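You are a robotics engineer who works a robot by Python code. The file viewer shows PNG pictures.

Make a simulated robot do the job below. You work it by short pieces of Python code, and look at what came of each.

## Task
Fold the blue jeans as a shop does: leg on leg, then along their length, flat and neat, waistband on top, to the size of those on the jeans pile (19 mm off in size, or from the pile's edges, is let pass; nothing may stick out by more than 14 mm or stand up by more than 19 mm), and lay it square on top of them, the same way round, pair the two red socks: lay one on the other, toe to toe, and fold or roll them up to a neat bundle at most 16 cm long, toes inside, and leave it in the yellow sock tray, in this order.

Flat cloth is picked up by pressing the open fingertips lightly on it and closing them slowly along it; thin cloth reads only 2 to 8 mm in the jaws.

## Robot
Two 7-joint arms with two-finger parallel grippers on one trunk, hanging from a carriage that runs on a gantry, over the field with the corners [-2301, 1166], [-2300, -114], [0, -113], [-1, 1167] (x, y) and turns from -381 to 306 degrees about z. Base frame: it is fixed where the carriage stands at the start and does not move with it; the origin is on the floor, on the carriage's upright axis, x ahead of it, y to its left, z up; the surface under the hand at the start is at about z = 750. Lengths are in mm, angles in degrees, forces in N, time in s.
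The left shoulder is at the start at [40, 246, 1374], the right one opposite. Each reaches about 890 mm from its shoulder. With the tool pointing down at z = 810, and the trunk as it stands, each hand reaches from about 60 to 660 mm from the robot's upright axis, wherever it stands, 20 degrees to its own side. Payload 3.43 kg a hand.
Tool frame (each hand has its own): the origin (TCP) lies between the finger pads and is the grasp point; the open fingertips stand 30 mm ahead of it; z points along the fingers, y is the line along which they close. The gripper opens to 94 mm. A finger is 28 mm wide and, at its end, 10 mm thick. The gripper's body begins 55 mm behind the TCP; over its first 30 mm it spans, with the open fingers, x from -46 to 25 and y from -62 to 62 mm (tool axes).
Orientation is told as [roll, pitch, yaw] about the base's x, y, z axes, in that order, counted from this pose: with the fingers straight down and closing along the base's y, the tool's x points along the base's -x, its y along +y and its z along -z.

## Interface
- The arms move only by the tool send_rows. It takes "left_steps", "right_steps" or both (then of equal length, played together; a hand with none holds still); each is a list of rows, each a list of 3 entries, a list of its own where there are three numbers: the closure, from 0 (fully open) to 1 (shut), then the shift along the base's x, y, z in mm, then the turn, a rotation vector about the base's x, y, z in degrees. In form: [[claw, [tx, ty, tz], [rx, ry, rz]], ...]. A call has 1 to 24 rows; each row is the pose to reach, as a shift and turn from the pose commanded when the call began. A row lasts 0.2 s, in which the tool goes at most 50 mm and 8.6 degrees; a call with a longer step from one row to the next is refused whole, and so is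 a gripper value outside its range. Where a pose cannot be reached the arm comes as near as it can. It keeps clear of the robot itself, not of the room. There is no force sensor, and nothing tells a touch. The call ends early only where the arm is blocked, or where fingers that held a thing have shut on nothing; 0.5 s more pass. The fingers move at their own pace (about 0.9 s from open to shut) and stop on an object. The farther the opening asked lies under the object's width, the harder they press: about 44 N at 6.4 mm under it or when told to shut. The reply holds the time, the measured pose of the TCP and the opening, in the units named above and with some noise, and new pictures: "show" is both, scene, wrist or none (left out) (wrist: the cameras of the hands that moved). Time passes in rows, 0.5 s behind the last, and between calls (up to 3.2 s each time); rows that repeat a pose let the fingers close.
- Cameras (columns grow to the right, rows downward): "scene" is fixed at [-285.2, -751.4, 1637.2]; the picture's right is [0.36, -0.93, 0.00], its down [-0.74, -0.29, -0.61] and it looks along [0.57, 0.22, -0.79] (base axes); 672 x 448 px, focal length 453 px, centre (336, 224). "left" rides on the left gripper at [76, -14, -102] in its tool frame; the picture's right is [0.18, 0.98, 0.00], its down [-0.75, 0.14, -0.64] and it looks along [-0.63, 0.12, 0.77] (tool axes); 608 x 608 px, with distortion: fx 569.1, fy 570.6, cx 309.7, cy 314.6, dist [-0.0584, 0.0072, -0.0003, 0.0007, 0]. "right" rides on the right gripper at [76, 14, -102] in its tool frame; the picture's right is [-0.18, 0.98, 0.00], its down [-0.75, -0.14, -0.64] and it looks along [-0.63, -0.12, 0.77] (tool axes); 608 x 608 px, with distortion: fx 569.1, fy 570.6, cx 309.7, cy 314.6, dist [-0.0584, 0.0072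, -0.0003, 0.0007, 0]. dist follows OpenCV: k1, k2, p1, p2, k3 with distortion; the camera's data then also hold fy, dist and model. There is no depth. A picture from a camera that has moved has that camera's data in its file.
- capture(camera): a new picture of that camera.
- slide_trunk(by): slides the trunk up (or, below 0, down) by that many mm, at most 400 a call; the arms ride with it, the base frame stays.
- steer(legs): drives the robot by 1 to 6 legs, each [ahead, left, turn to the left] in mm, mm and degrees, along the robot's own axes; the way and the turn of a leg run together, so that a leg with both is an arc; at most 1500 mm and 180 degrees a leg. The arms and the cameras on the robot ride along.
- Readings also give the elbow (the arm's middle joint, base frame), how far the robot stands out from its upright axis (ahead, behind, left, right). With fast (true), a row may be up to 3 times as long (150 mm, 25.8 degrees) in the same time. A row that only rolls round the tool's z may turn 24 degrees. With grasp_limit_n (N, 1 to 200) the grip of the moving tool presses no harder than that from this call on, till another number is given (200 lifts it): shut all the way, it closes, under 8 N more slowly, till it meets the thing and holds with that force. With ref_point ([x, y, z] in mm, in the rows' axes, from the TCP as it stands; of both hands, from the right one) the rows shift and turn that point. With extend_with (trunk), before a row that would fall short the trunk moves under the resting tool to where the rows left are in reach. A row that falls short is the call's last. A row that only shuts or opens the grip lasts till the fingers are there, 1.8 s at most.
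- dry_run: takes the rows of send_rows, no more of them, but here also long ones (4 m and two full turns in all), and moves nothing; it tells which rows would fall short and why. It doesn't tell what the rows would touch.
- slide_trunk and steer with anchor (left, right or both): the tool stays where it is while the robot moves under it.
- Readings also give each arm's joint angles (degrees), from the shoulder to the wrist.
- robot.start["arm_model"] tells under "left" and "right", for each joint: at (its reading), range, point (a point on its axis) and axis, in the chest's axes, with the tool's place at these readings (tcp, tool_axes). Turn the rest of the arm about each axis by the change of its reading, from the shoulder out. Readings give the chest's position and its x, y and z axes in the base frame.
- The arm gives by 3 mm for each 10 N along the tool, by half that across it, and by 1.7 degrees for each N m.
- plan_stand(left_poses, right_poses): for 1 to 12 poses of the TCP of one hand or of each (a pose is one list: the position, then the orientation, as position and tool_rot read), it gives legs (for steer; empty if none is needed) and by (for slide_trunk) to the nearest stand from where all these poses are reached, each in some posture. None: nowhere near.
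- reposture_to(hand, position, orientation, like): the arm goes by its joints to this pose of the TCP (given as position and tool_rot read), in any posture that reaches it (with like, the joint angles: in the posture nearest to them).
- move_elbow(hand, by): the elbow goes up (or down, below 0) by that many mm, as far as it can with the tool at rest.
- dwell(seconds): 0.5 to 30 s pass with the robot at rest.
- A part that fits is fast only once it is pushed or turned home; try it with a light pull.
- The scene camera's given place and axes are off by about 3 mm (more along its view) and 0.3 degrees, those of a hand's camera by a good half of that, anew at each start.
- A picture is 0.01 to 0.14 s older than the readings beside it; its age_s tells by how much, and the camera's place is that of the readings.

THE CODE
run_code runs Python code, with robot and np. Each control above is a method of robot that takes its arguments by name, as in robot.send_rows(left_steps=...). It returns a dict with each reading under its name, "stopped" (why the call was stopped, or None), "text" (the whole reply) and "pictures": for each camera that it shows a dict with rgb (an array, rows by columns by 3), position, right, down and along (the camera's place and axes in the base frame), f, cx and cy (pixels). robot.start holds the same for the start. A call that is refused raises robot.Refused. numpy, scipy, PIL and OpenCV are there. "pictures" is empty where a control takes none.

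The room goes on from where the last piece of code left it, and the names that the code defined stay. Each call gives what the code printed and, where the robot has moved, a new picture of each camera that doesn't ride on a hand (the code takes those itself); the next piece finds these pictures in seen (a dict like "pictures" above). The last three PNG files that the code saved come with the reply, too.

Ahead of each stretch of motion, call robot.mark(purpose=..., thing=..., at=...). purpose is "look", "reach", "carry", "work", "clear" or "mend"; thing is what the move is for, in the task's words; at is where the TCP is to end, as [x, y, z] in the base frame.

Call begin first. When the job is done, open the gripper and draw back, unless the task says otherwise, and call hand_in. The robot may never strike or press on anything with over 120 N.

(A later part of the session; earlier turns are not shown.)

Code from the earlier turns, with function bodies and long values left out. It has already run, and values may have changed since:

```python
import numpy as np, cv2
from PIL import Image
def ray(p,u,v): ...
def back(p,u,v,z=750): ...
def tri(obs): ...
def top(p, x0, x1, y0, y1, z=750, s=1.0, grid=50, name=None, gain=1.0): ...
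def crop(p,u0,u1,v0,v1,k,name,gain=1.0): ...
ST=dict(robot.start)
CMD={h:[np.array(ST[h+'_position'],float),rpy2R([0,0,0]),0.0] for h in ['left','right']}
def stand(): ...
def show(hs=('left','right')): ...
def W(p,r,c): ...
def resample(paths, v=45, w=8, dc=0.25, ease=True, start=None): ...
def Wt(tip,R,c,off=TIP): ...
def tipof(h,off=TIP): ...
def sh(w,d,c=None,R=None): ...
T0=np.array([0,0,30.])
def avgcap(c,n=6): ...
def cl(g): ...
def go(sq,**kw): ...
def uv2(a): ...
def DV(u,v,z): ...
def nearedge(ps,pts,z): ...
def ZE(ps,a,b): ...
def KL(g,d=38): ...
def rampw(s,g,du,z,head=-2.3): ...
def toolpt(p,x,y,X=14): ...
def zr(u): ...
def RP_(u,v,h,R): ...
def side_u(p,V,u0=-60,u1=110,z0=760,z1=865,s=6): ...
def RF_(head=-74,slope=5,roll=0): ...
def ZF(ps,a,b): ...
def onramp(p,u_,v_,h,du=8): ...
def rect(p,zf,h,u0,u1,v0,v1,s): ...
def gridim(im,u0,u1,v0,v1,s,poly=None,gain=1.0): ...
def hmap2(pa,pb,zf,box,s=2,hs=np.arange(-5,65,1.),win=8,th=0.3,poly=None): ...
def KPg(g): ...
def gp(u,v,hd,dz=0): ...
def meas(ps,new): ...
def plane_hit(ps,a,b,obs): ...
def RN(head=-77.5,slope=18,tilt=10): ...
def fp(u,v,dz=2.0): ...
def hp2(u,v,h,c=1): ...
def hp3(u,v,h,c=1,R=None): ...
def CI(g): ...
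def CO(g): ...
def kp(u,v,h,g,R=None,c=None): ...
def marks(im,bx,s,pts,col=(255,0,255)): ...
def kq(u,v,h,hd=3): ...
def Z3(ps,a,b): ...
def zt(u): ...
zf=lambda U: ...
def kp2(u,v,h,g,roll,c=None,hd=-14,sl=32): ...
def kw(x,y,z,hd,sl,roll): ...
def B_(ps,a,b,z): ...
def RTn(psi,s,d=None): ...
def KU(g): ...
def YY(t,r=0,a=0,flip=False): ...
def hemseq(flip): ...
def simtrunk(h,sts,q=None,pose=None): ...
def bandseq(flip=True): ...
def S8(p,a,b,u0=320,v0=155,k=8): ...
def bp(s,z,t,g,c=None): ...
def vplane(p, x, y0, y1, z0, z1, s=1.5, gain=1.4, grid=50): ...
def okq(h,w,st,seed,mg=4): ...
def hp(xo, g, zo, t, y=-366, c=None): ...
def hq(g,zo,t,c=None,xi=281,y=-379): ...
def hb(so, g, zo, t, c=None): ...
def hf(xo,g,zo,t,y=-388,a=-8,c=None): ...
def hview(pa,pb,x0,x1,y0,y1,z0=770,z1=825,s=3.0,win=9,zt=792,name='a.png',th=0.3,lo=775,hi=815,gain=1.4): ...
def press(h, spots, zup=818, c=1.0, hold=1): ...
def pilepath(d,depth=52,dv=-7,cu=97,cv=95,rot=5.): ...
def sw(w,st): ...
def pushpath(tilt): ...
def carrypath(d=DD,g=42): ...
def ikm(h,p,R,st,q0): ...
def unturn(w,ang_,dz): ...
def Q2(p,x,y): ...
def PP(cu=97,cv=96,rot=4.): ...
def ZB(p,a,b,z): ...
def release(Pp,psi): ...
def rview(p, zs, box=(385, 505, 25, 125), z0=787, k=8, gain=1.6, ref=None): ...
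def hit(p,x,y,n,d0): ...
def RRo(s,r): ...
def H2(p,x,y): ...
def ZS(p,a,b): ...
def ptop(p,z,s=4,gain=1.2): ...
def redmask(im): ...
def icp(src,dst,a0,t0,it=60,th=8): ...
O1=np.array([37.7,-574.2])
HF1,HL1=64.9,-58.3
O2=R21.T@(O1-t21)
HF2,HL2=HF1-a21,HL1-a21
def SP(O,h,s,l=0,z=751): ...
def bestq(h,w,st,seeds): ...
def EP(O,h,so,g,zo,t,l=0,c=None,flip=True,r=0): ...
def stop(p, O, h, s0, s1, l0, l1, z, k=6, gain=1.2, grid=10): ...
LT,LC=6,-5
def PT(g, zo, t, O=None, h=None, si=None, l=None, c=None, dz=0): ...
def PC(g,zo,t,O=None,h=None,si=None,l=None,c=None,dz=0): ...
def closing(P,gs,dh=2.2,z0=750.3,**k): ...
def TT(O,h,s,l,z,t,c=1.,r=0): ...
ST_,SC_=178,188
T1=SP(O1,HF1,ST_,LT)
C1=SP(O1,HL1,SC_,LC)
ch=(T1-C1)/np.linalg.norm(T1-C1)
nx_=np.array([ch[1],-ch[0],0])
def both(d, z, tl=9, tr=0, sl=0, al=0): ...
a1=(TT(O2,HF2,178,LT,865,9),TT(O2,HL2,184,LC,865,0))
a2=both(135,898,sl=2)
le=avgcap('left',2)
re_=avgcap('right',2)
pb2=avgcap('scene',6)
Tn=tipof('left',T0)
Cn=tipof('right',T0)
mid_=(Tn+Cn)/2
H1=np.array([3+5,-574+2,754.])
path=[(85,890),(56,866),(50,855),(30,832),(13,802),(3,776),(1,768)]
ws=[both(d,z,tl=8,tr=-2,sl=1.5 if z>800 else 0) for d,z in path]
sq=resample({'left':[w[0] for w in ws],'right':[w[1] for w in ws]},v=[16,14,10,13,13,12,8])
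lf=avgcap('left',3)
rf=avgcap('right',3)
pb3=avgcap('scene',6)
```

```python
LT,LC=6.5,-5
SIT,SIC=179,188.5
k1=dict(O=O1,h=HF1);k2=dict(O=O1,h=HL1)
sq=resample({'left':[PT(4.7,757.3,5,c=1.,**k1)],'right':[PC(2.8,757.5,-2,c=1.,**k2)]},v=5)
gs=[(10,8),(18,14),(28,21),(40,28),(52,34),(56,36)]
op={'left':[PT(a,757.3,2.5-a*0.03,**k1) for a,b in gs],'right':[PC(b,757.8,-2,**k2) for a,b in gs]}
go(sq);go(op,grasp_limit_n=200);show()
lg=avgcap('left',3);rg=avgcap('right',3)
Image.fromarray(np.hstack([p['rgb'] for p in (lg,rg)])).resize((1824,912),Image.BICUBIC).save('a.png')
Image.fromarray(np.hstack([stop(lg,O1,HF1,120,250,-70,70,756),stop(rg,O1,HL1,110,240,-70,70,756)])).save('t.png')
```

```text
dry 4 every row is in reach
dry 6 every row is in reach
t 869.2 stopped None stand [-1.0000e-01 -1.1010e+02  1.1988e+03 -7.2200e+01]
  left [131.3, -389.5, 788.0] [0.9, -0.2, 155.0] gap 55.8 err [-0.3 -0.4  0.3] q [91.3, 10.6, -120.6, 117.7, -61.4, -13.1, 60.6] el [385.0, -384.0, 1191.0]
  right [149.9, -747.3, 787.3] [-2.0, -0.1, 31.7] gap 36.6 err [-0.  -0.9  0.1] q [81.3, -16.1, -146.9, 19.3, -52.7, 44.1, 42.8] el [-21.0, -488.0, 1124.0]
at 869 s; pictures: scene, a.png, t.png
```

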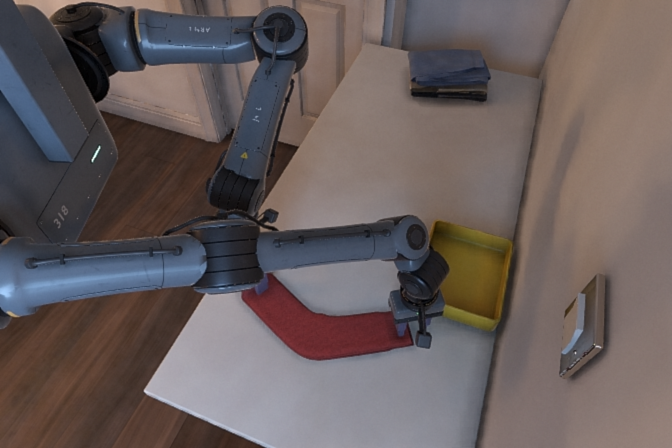

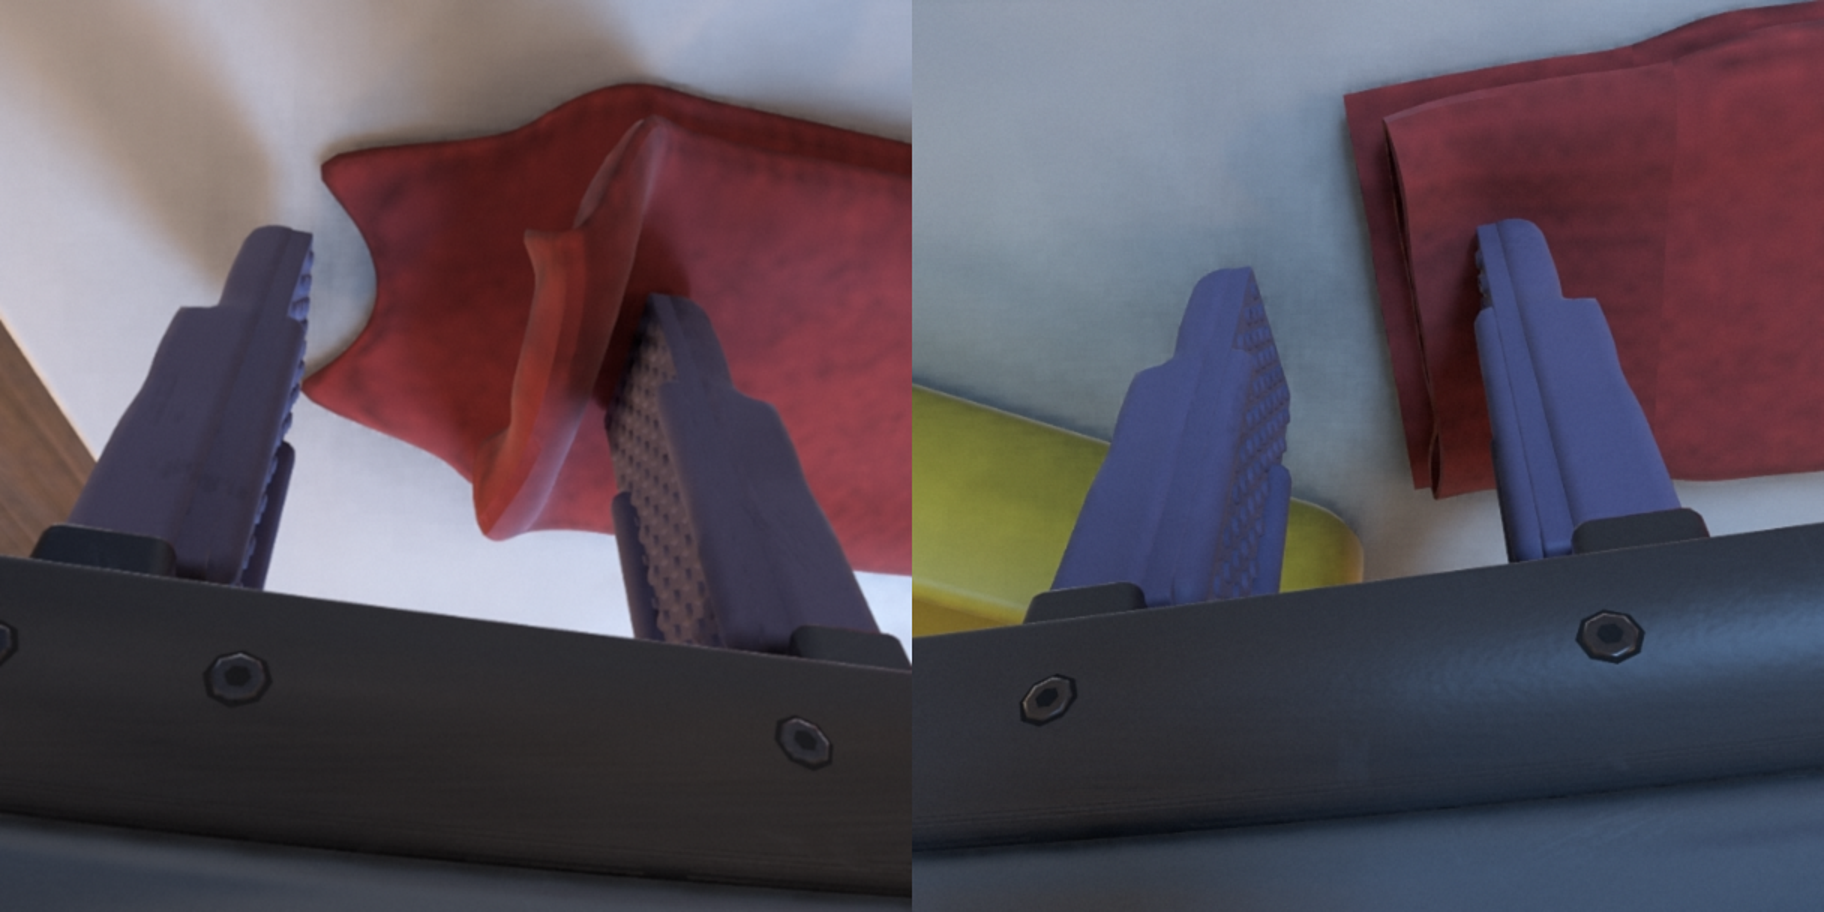

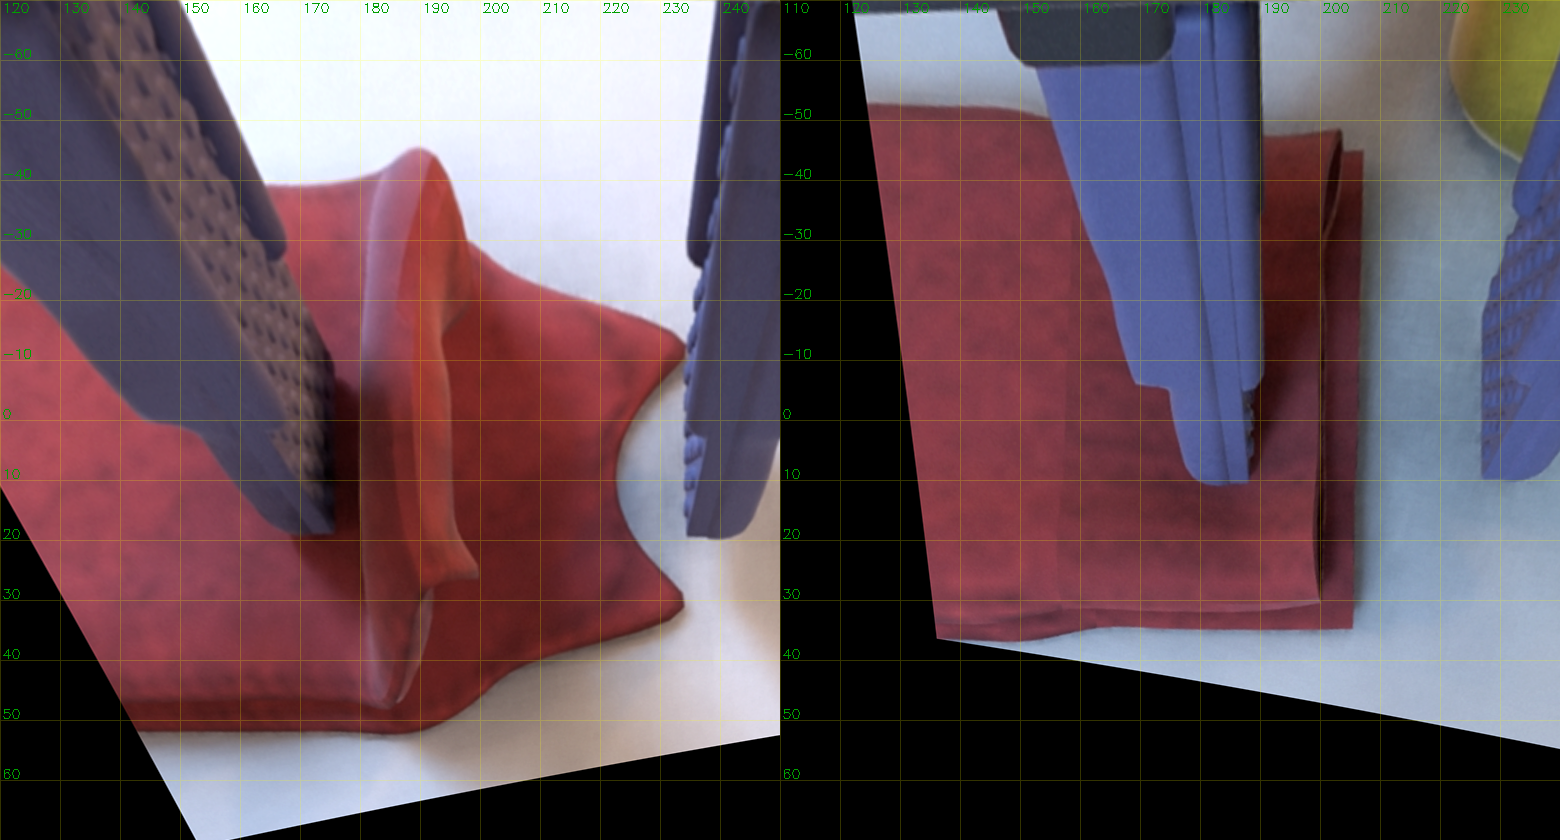

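```python
robot.mark(purpose='clear',thing='red socks',at=[-200,-600,930])
park=W((-200,-600,930),YY(0,0,-85,True),0)
r1=sh(CMD['right'],[-3,4,45]);sR=resample({'right':[r1,W((20,-720,900),YY(4,0,-65,True),cl(70)),park]},v=[18,40,45])
sL=resample({'left':[PT(56,772,1,O=O1,h=HF1,si=175)]},v=7)
sL['left']+=[sL['left'][-1]]*(len(sR['right'])-len(sL['left']))
go({**sL,**sR});show()
lh=avgcap('left',3);ps=avgcap('scene',8)
Image.fromarray(np.clip(255*(lh['rgb'][:420]/255.)**0.8,0,255).astype(np.uint8)).resize((1520,1050),Image.BICUBIC).save('a.png')
top(ps,-60,260,-820,-320,z=756,s=2.6,gain=1.3,name='t.png');
```

```text
dry 13 every row is in reach
t 872.3 stopped None stand [   0.  -110.1 1198.6  -72.2]
  left [130.2, -392.9, 802.6] [0.9, -0.2, 155.0] gap 55.8 err [ 0.3 -0.2  0.1] q [93.5, 10.6, -119.8, 118.8, -61.8, -11.1, 61.8] el [384.0, -384.0, 1204.0]
  right [-199.9, -600.3, 930.1] [0.0, -0.1, 5.0] gap 91.8 err [ 0.1 -0.3  0.1] q [114.7, 63.4, -121.0, 119.4, -77.1, 5.2, 66.5] el [-448.0, -471.0, 1257.0]
at 872 s; pictures: scene, a.png, t.png
```

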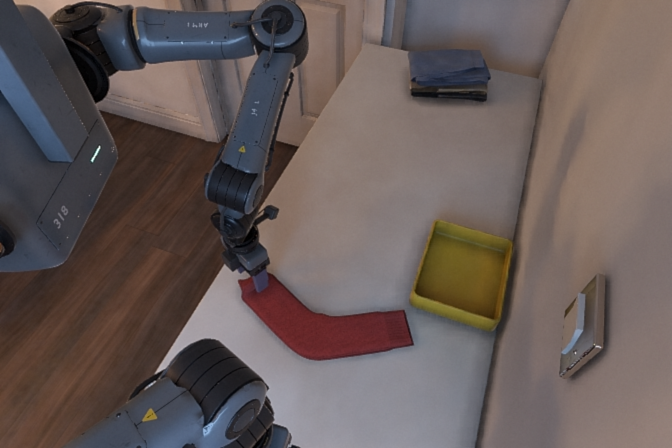

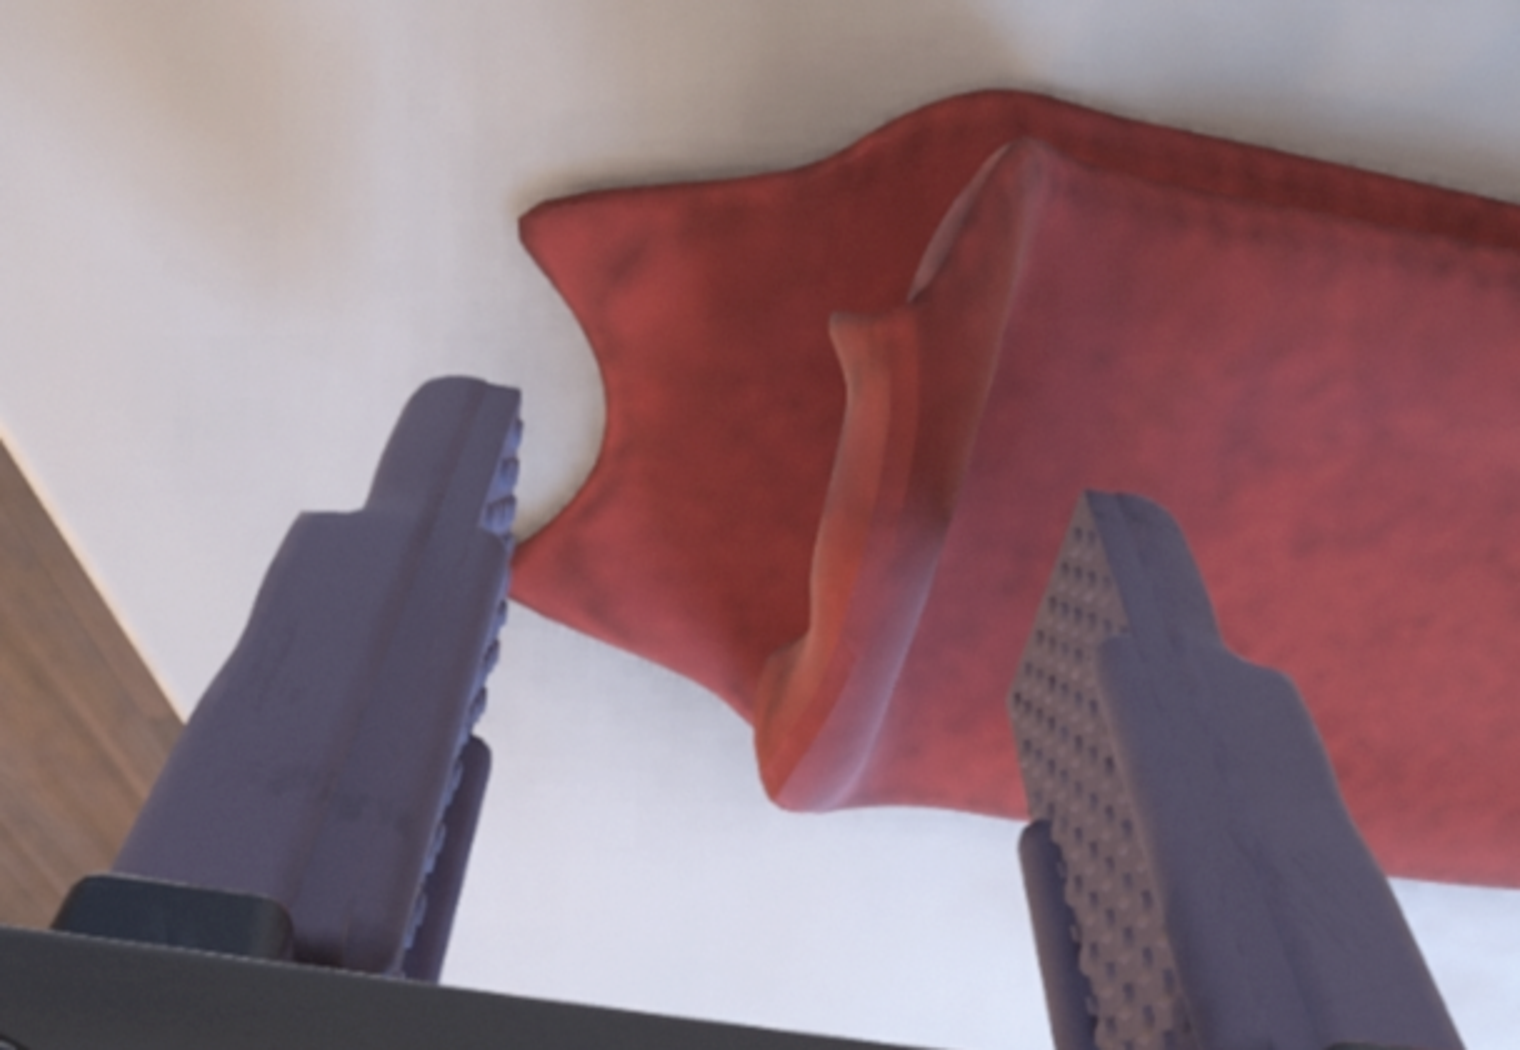

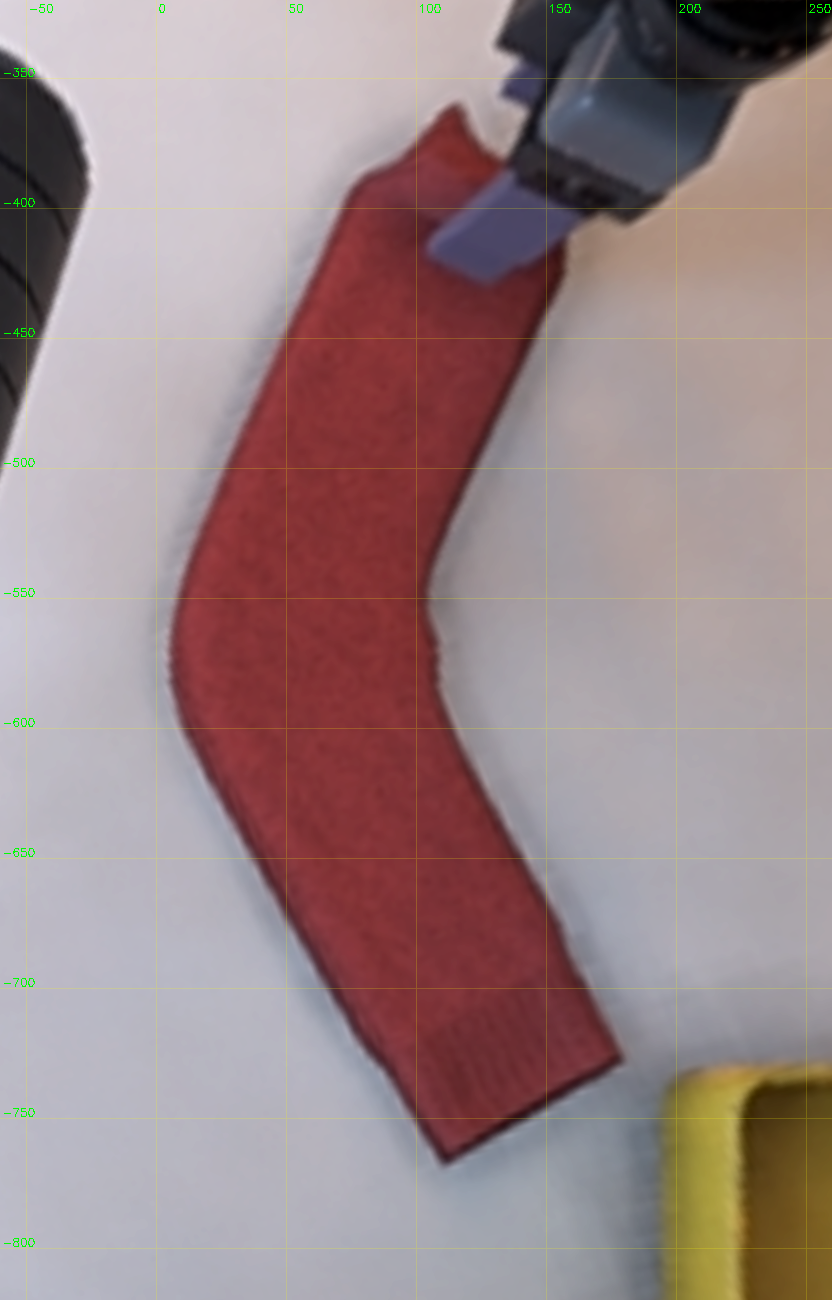

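```python
def SL_(X,O=O1,h=HF1): return np.round([(X[:2]-O)@uv2(h)[:2],(X[:2]-O)@uv2(h-90)[:2],X[2]],1)
for nm,a,b in (('near tip',(527,231),(831,317)),('near shoulder',(650,118),(1022,140)),('far apex',(490,538),(785,808)),('kink',(578,226),(911,301)),('far notch',(507,432),(805,638)),('low tip',(323,165),(520,220))):
    X,e=tri([(lg,a[0]/1.5-.2,a[1]/1.5-.2),(lh,b[0]/2.5-.3,b[1]/2.5-.3)]);print(nm,SL_(X),np.round(e,2))
print(SL_(lg['position']),SL_(lh['position']))
crop(ps,225,305,250,320,14,'s.png',1.5)
a=np.hstack([lg['rgb'][50:380,280:480],lh['rgb'][30:360,270:470]]).astype(float);g=a[...,0]
Image.fromarray(np.clip((a-30)*1.8,0,255).astype(np.uint8)).resize((1600,1320),Image.BICUBIC).save('a.png')
```

```text
near tip [202.2  32.9 772. ] [0.02 0.02]
near shoulder [186.9  49.5 762.9] [0.25 0.25]
far apex [195.5 -25.6 775.9] [0.15 0.15]
kink [196.5  38.2 779.1] [0.32 0.32]
far notch [197.4  -2.7 773.5] [0.08 0.08]
low tip [233.4  32.  758.4] [0.01 0.01]
[222.8  83.5 889.2] [219.3  83.9 903.9]
at 872 s; pictures: s.png, a.png
```

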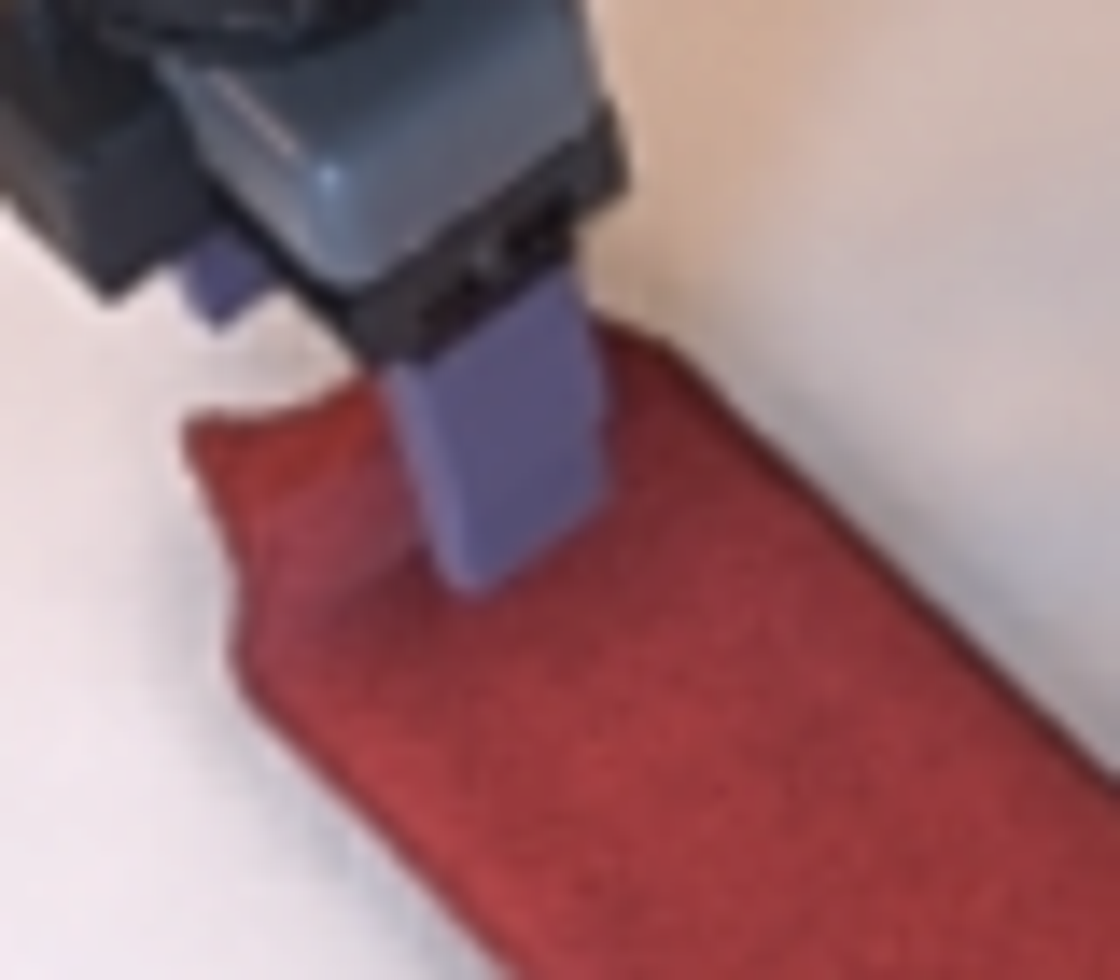

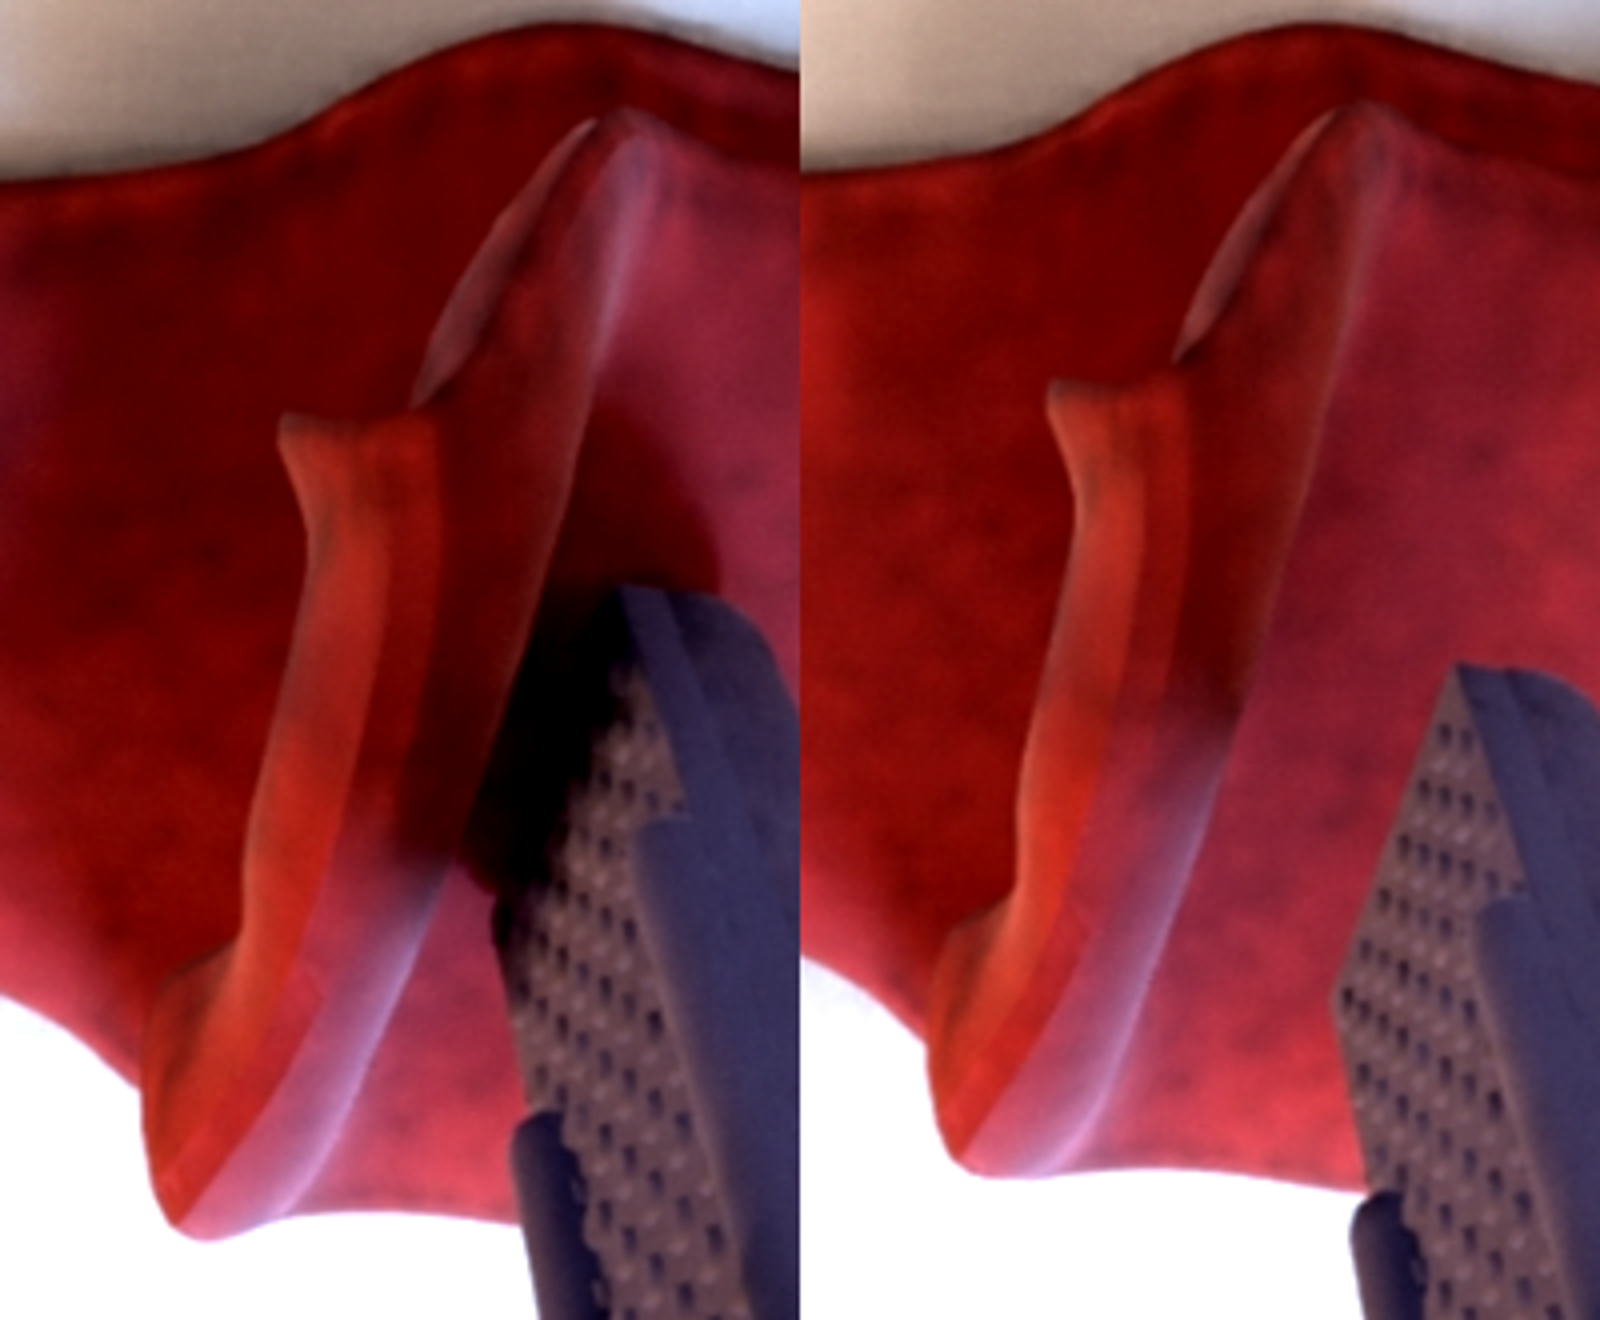

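```python
LT=7.5;SIT=177
robot.mark(purpose='reach',thing='red socks: both toes',at=[122,-410,783])
s1=resample({'left':[PT(55,756,4.4,**k1),PT(55,750.3,4.4,**k1)]},v=[9,4])
go(s1);show(['left']);print(tipof('left',T0));li=avgcap('left',2)
ws=[PT(g,z,t,**k1) for g,z,t in ((49,750.3,4.9),(43,750.3,5.6),(37,750.4,6.5),(31,750.5,7.8),(25,750.7,9.6),(20,751,11.5),(15,751.4,13.5))]
go({'left':ws+[ws[-1]]});show(['left']);print(tipof('left',T0));lj=avgcap('left',2)
Image.fromarray(np.hstack([np.clip(255*(p['rgb'][:420,80:560]/255.)**0.75,0,255).astype(np.uint8) for p in (li,lj)])).resize((1920,840),Image.BICUBIC).save('a.png')
ps=avgcap('scene',6);crop(ps,215,335,250,350,10,'s.png',1.5)
```

```text
dry 5 every row is in reach
t 873.7 stopped None stand [   0.  -110.  1198.7  -72.2]
  left [132.1, -390.5, 782.8] [4.2, 0.0, 155.0] gap 55.5 err [-0.1 -0.3  0.5] q [91.0, 11.5, -122.0, 119.2, -59.0, -17.7, 60.3] el [390.0, -381.0, 1188.0]
[ 131.17144601 -392.49129045  752.88056568]
dry 8 every row is in reach
t 875.3 stopped None stand [   0.  -109.9 1198.6  -72.2]
  left [126.2, -403.7, 783.3] [13.2, 0.1, 155.0] gap 14.9 err [0.6 0.4 1. ] q [90.1, 14.2, -122.8, 121.6, -53.9, -27.8, 57.6] el [404.0, -374.0, 1182.0]
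[ 123.35104292 -409.93022873  754.0926774 ]
at 875 s; pictures: scene, a.png, s.png
```

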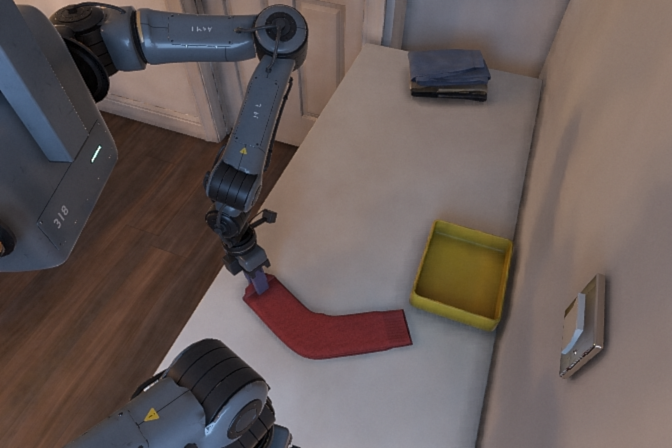

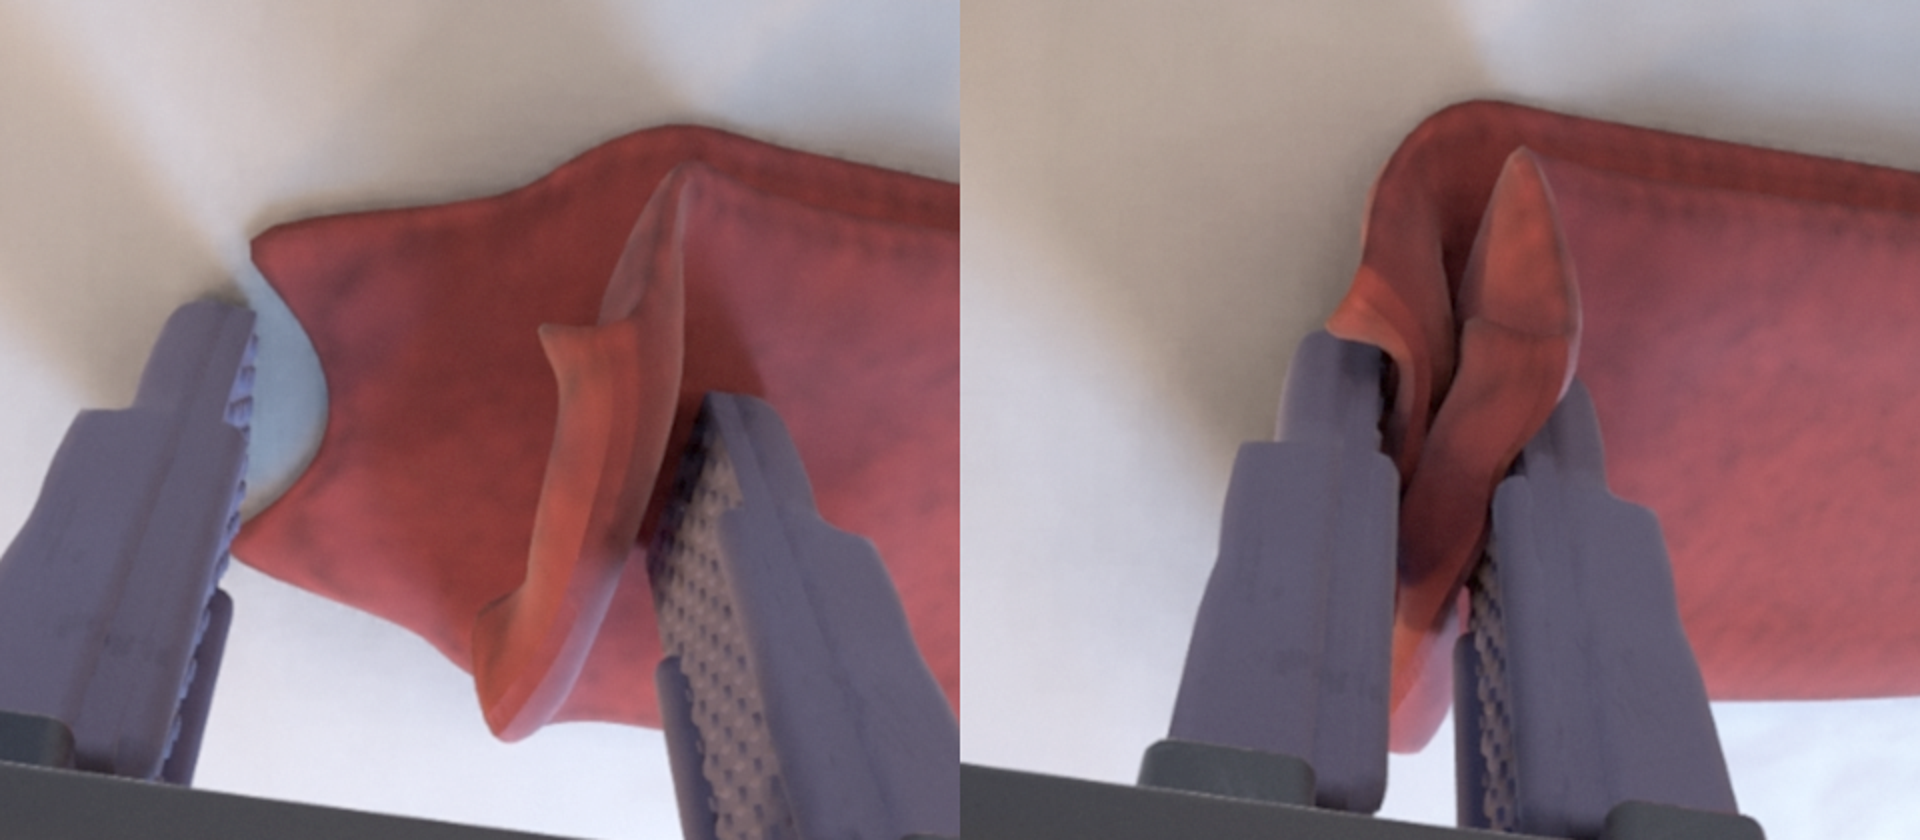

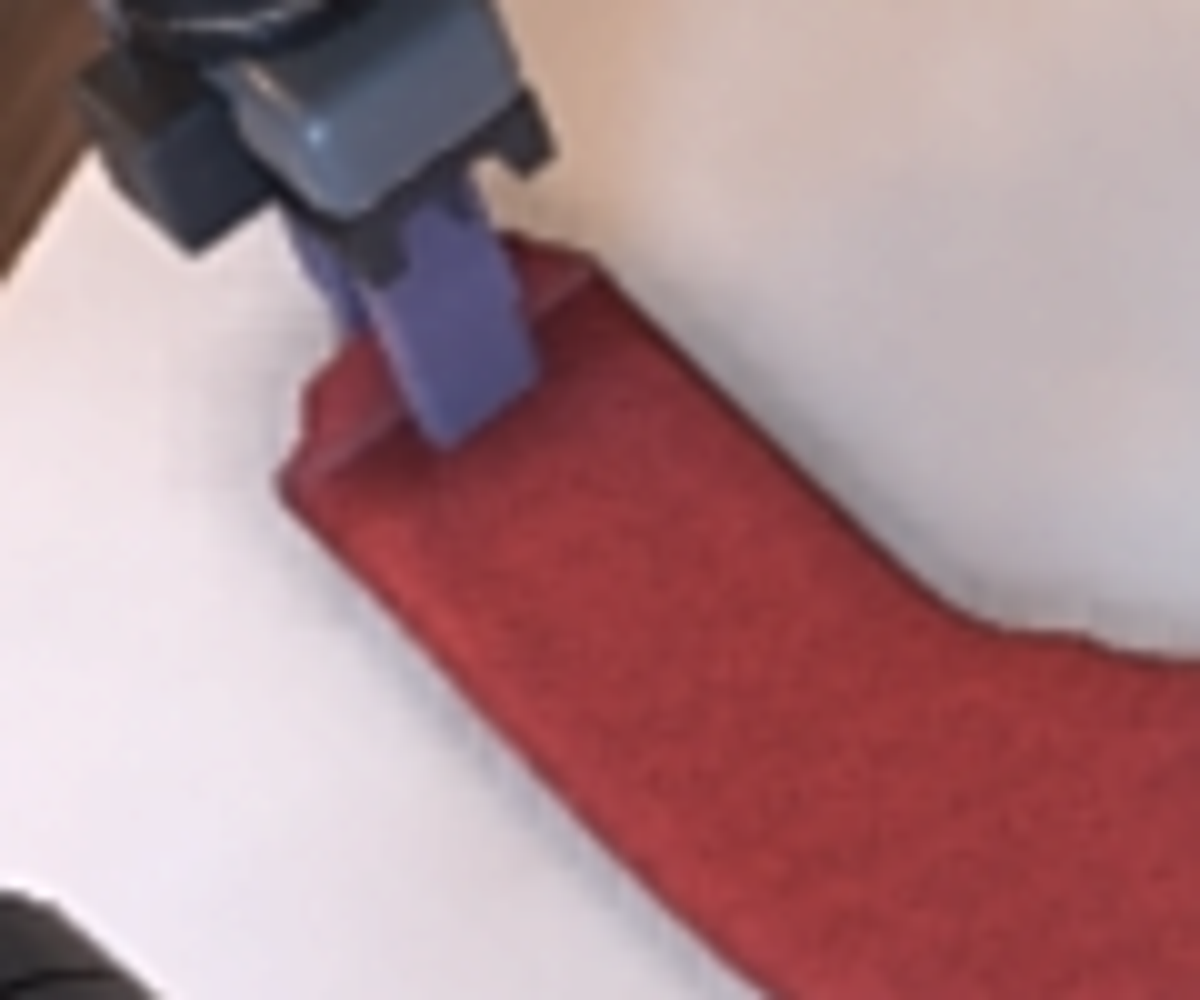

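```python
w_=PT(10,752.8,13,c=1.,**k1)
go({'left':[w_,sh(w_,[0,0,1])]},grasp_limit_n=16);show(['left'])
robot.mark(purpose='work',thing='red socks: toes folded to the heel',at=SP(O1,HF1,58,LT,796).round().tolist())
go(resample({'left':[TT(O1,HF1,172,LT,775,10),TT(O1,HF1,148,LT,799,3)]},v=10));show(['left'])
lk=avgcap('left',2)
Image.fromarray(np.clip(255*(lk['rgb'][:420]/255.)**0.75,0,255).astype(np.uint8)).resize((1216,840),Image.BICUBIC).save('a.png')
ps=avgcap('scene',6);crop(ps,215,335,250,370,9,'s.png',1.5)
for t in (-10,-20,-30):
    q,e,m=ikm('left',*TT(O1,HF1,58,LT,766,t)[:2],stand(),ST['left_joint angles']);print(t,round(e,1),round(m),q.round())
```

```text
dry 2 every row is in reach
t 876.3 stopped None stand [   0.  -110.1 1198.6  -72.2]
  left [124.3, -406.3, 784.7] [13.2, 0.0, 155.0] gap 6.2 err [-0.2  0.3  0.5] q [90.2, 13.9, -122.5, 121.3, -54.1, -27.4, 57.7] el [402.0, -375.0, 1183.0]
dry 8 every row is in reach
t 878.7 stopped None stand [   0.  -110.  1198.6  -72.2]
  left [107.4, -442.4, 829.7] [2.8, -0.1, 155.0] gap 5.9 err [-0.5 -0.5  0.7] q [95.4, 7.8, -115.2, 112.0, -63.8, -6.3, 59.1] el [368.0, -390.0, 1217.0]
-10 0.0 9 [  93.  -14. -123.   74.  -65.   19.   45.]
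-20 0.2 0 [  87.  -23. -125.   52.  -79.   29.   30.]
-30 36.9 0 [  85.  -23. -123.   48.  -84.   30.   26.]
at 879 s; pictures: scene, a.png, s.png
```

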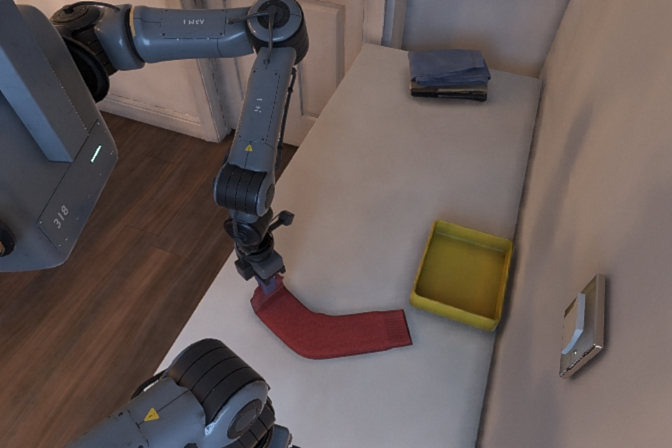

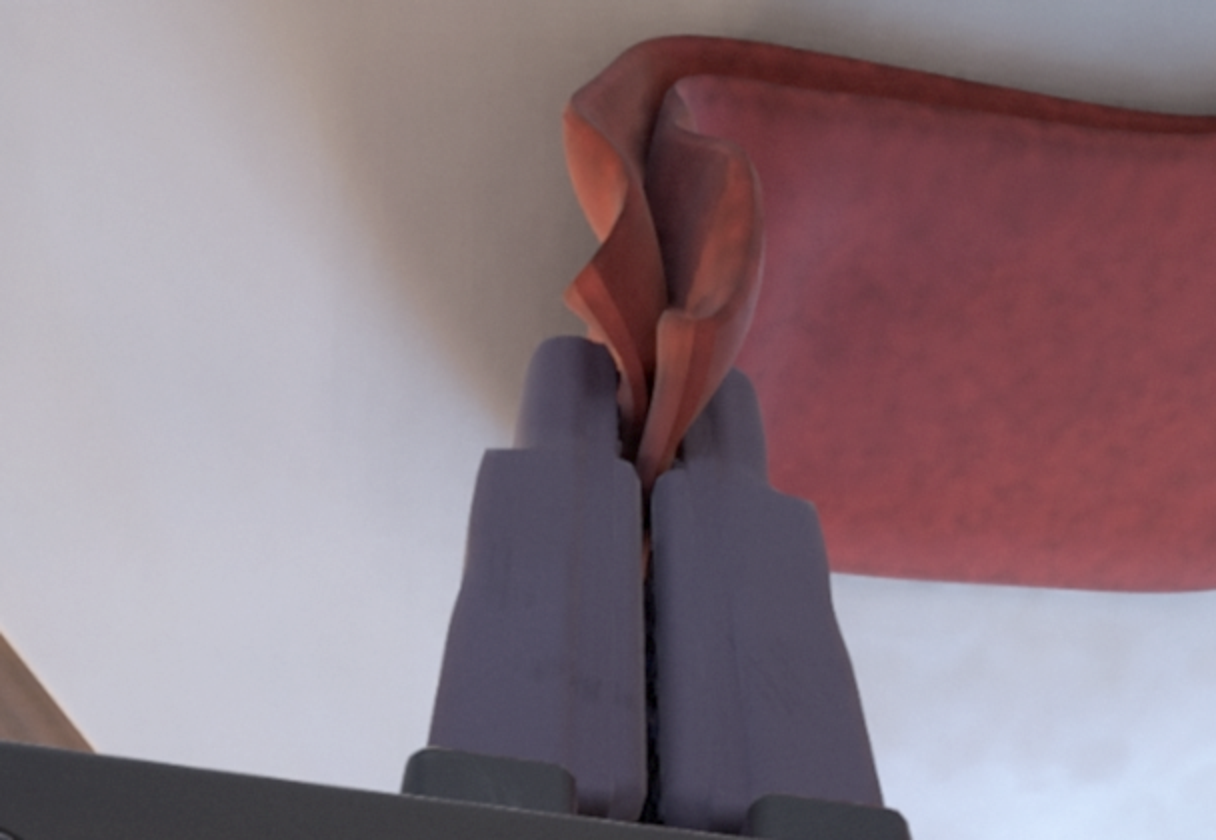

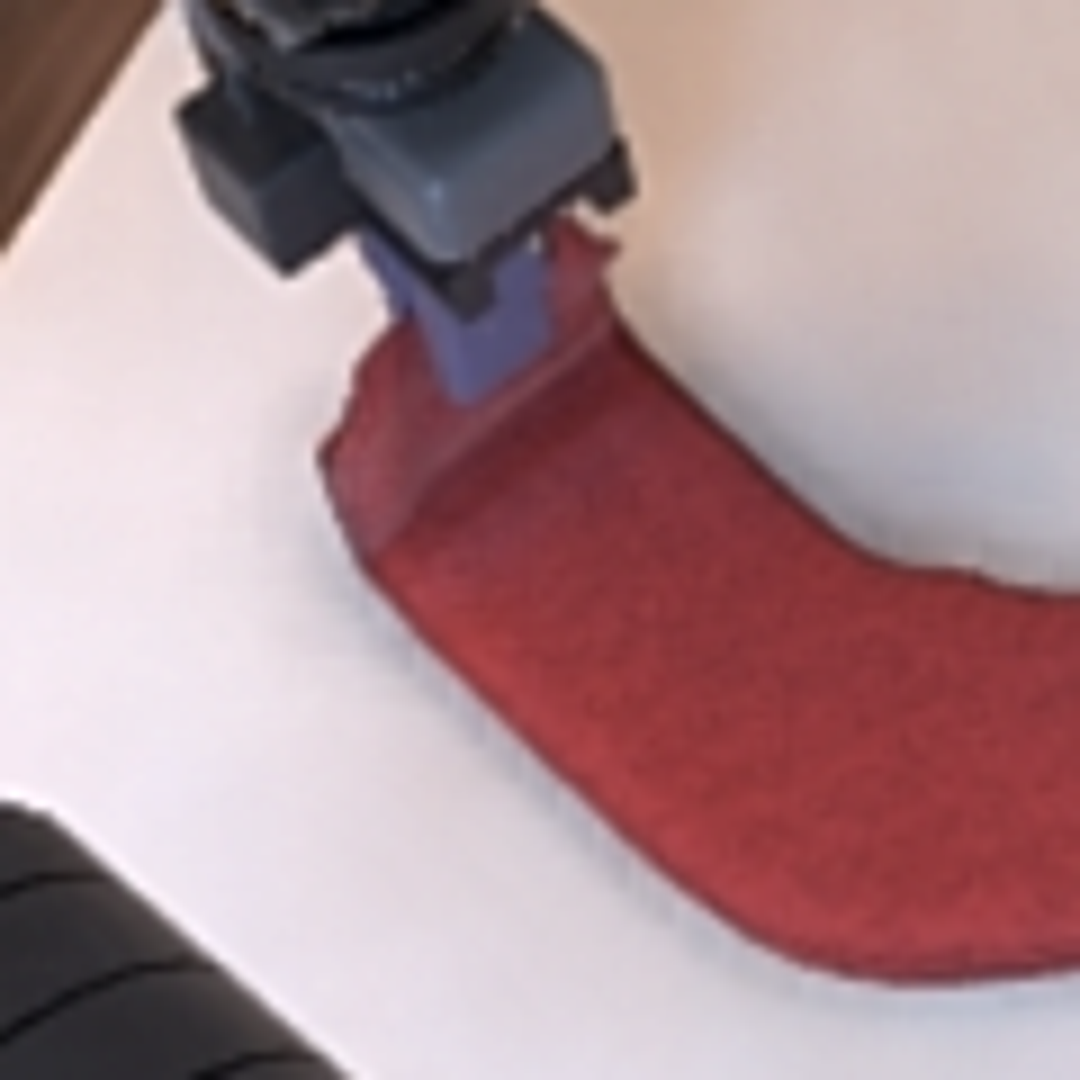

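```python
LT=6.5
sq=resample({'left':[TT(O1,HF1,120,LT,808,-3),TT(O1,HF1,95,LT,802,-8),TT(O1,HF1,74,LT,785,-11),TT(O1,HF1,63,LT,770,-12)]},v=[12,12,11,8])
go(sq);show(['left'])
ll=avgcap('left',3)
Image.fromarray(np.clip(255*(ll['rgb'][:420]/255.)**0.75,0,255).astype(np.uint8)).resize((1216,840),Image.BICUBIC).save('a.png')
Image.fromarray(stop(ll,O1,HF1,-10,150,-70,70,762)).save('t.png')
ps=avgcap('scene',8);crop(ps,225,365,260,380,8,'s.png',1.5)
```

```text
dry 12 every row is in reach
t 881.9 stopped None stand [   0.  -110.  1198.8  -72.2]
  left [67.5, -525.5, 799.1] [-12.1, 0.1, 155.0] gap 5.9 err [-0.2  0.1 -0.2] q [91.1, -13.4, -120.2, 71.2, -70.4, 18.6, 41.8] el [246.0, -413.0, 1189.0]
at 882 s; pictures: scene, a.png, t.png, s.png
```

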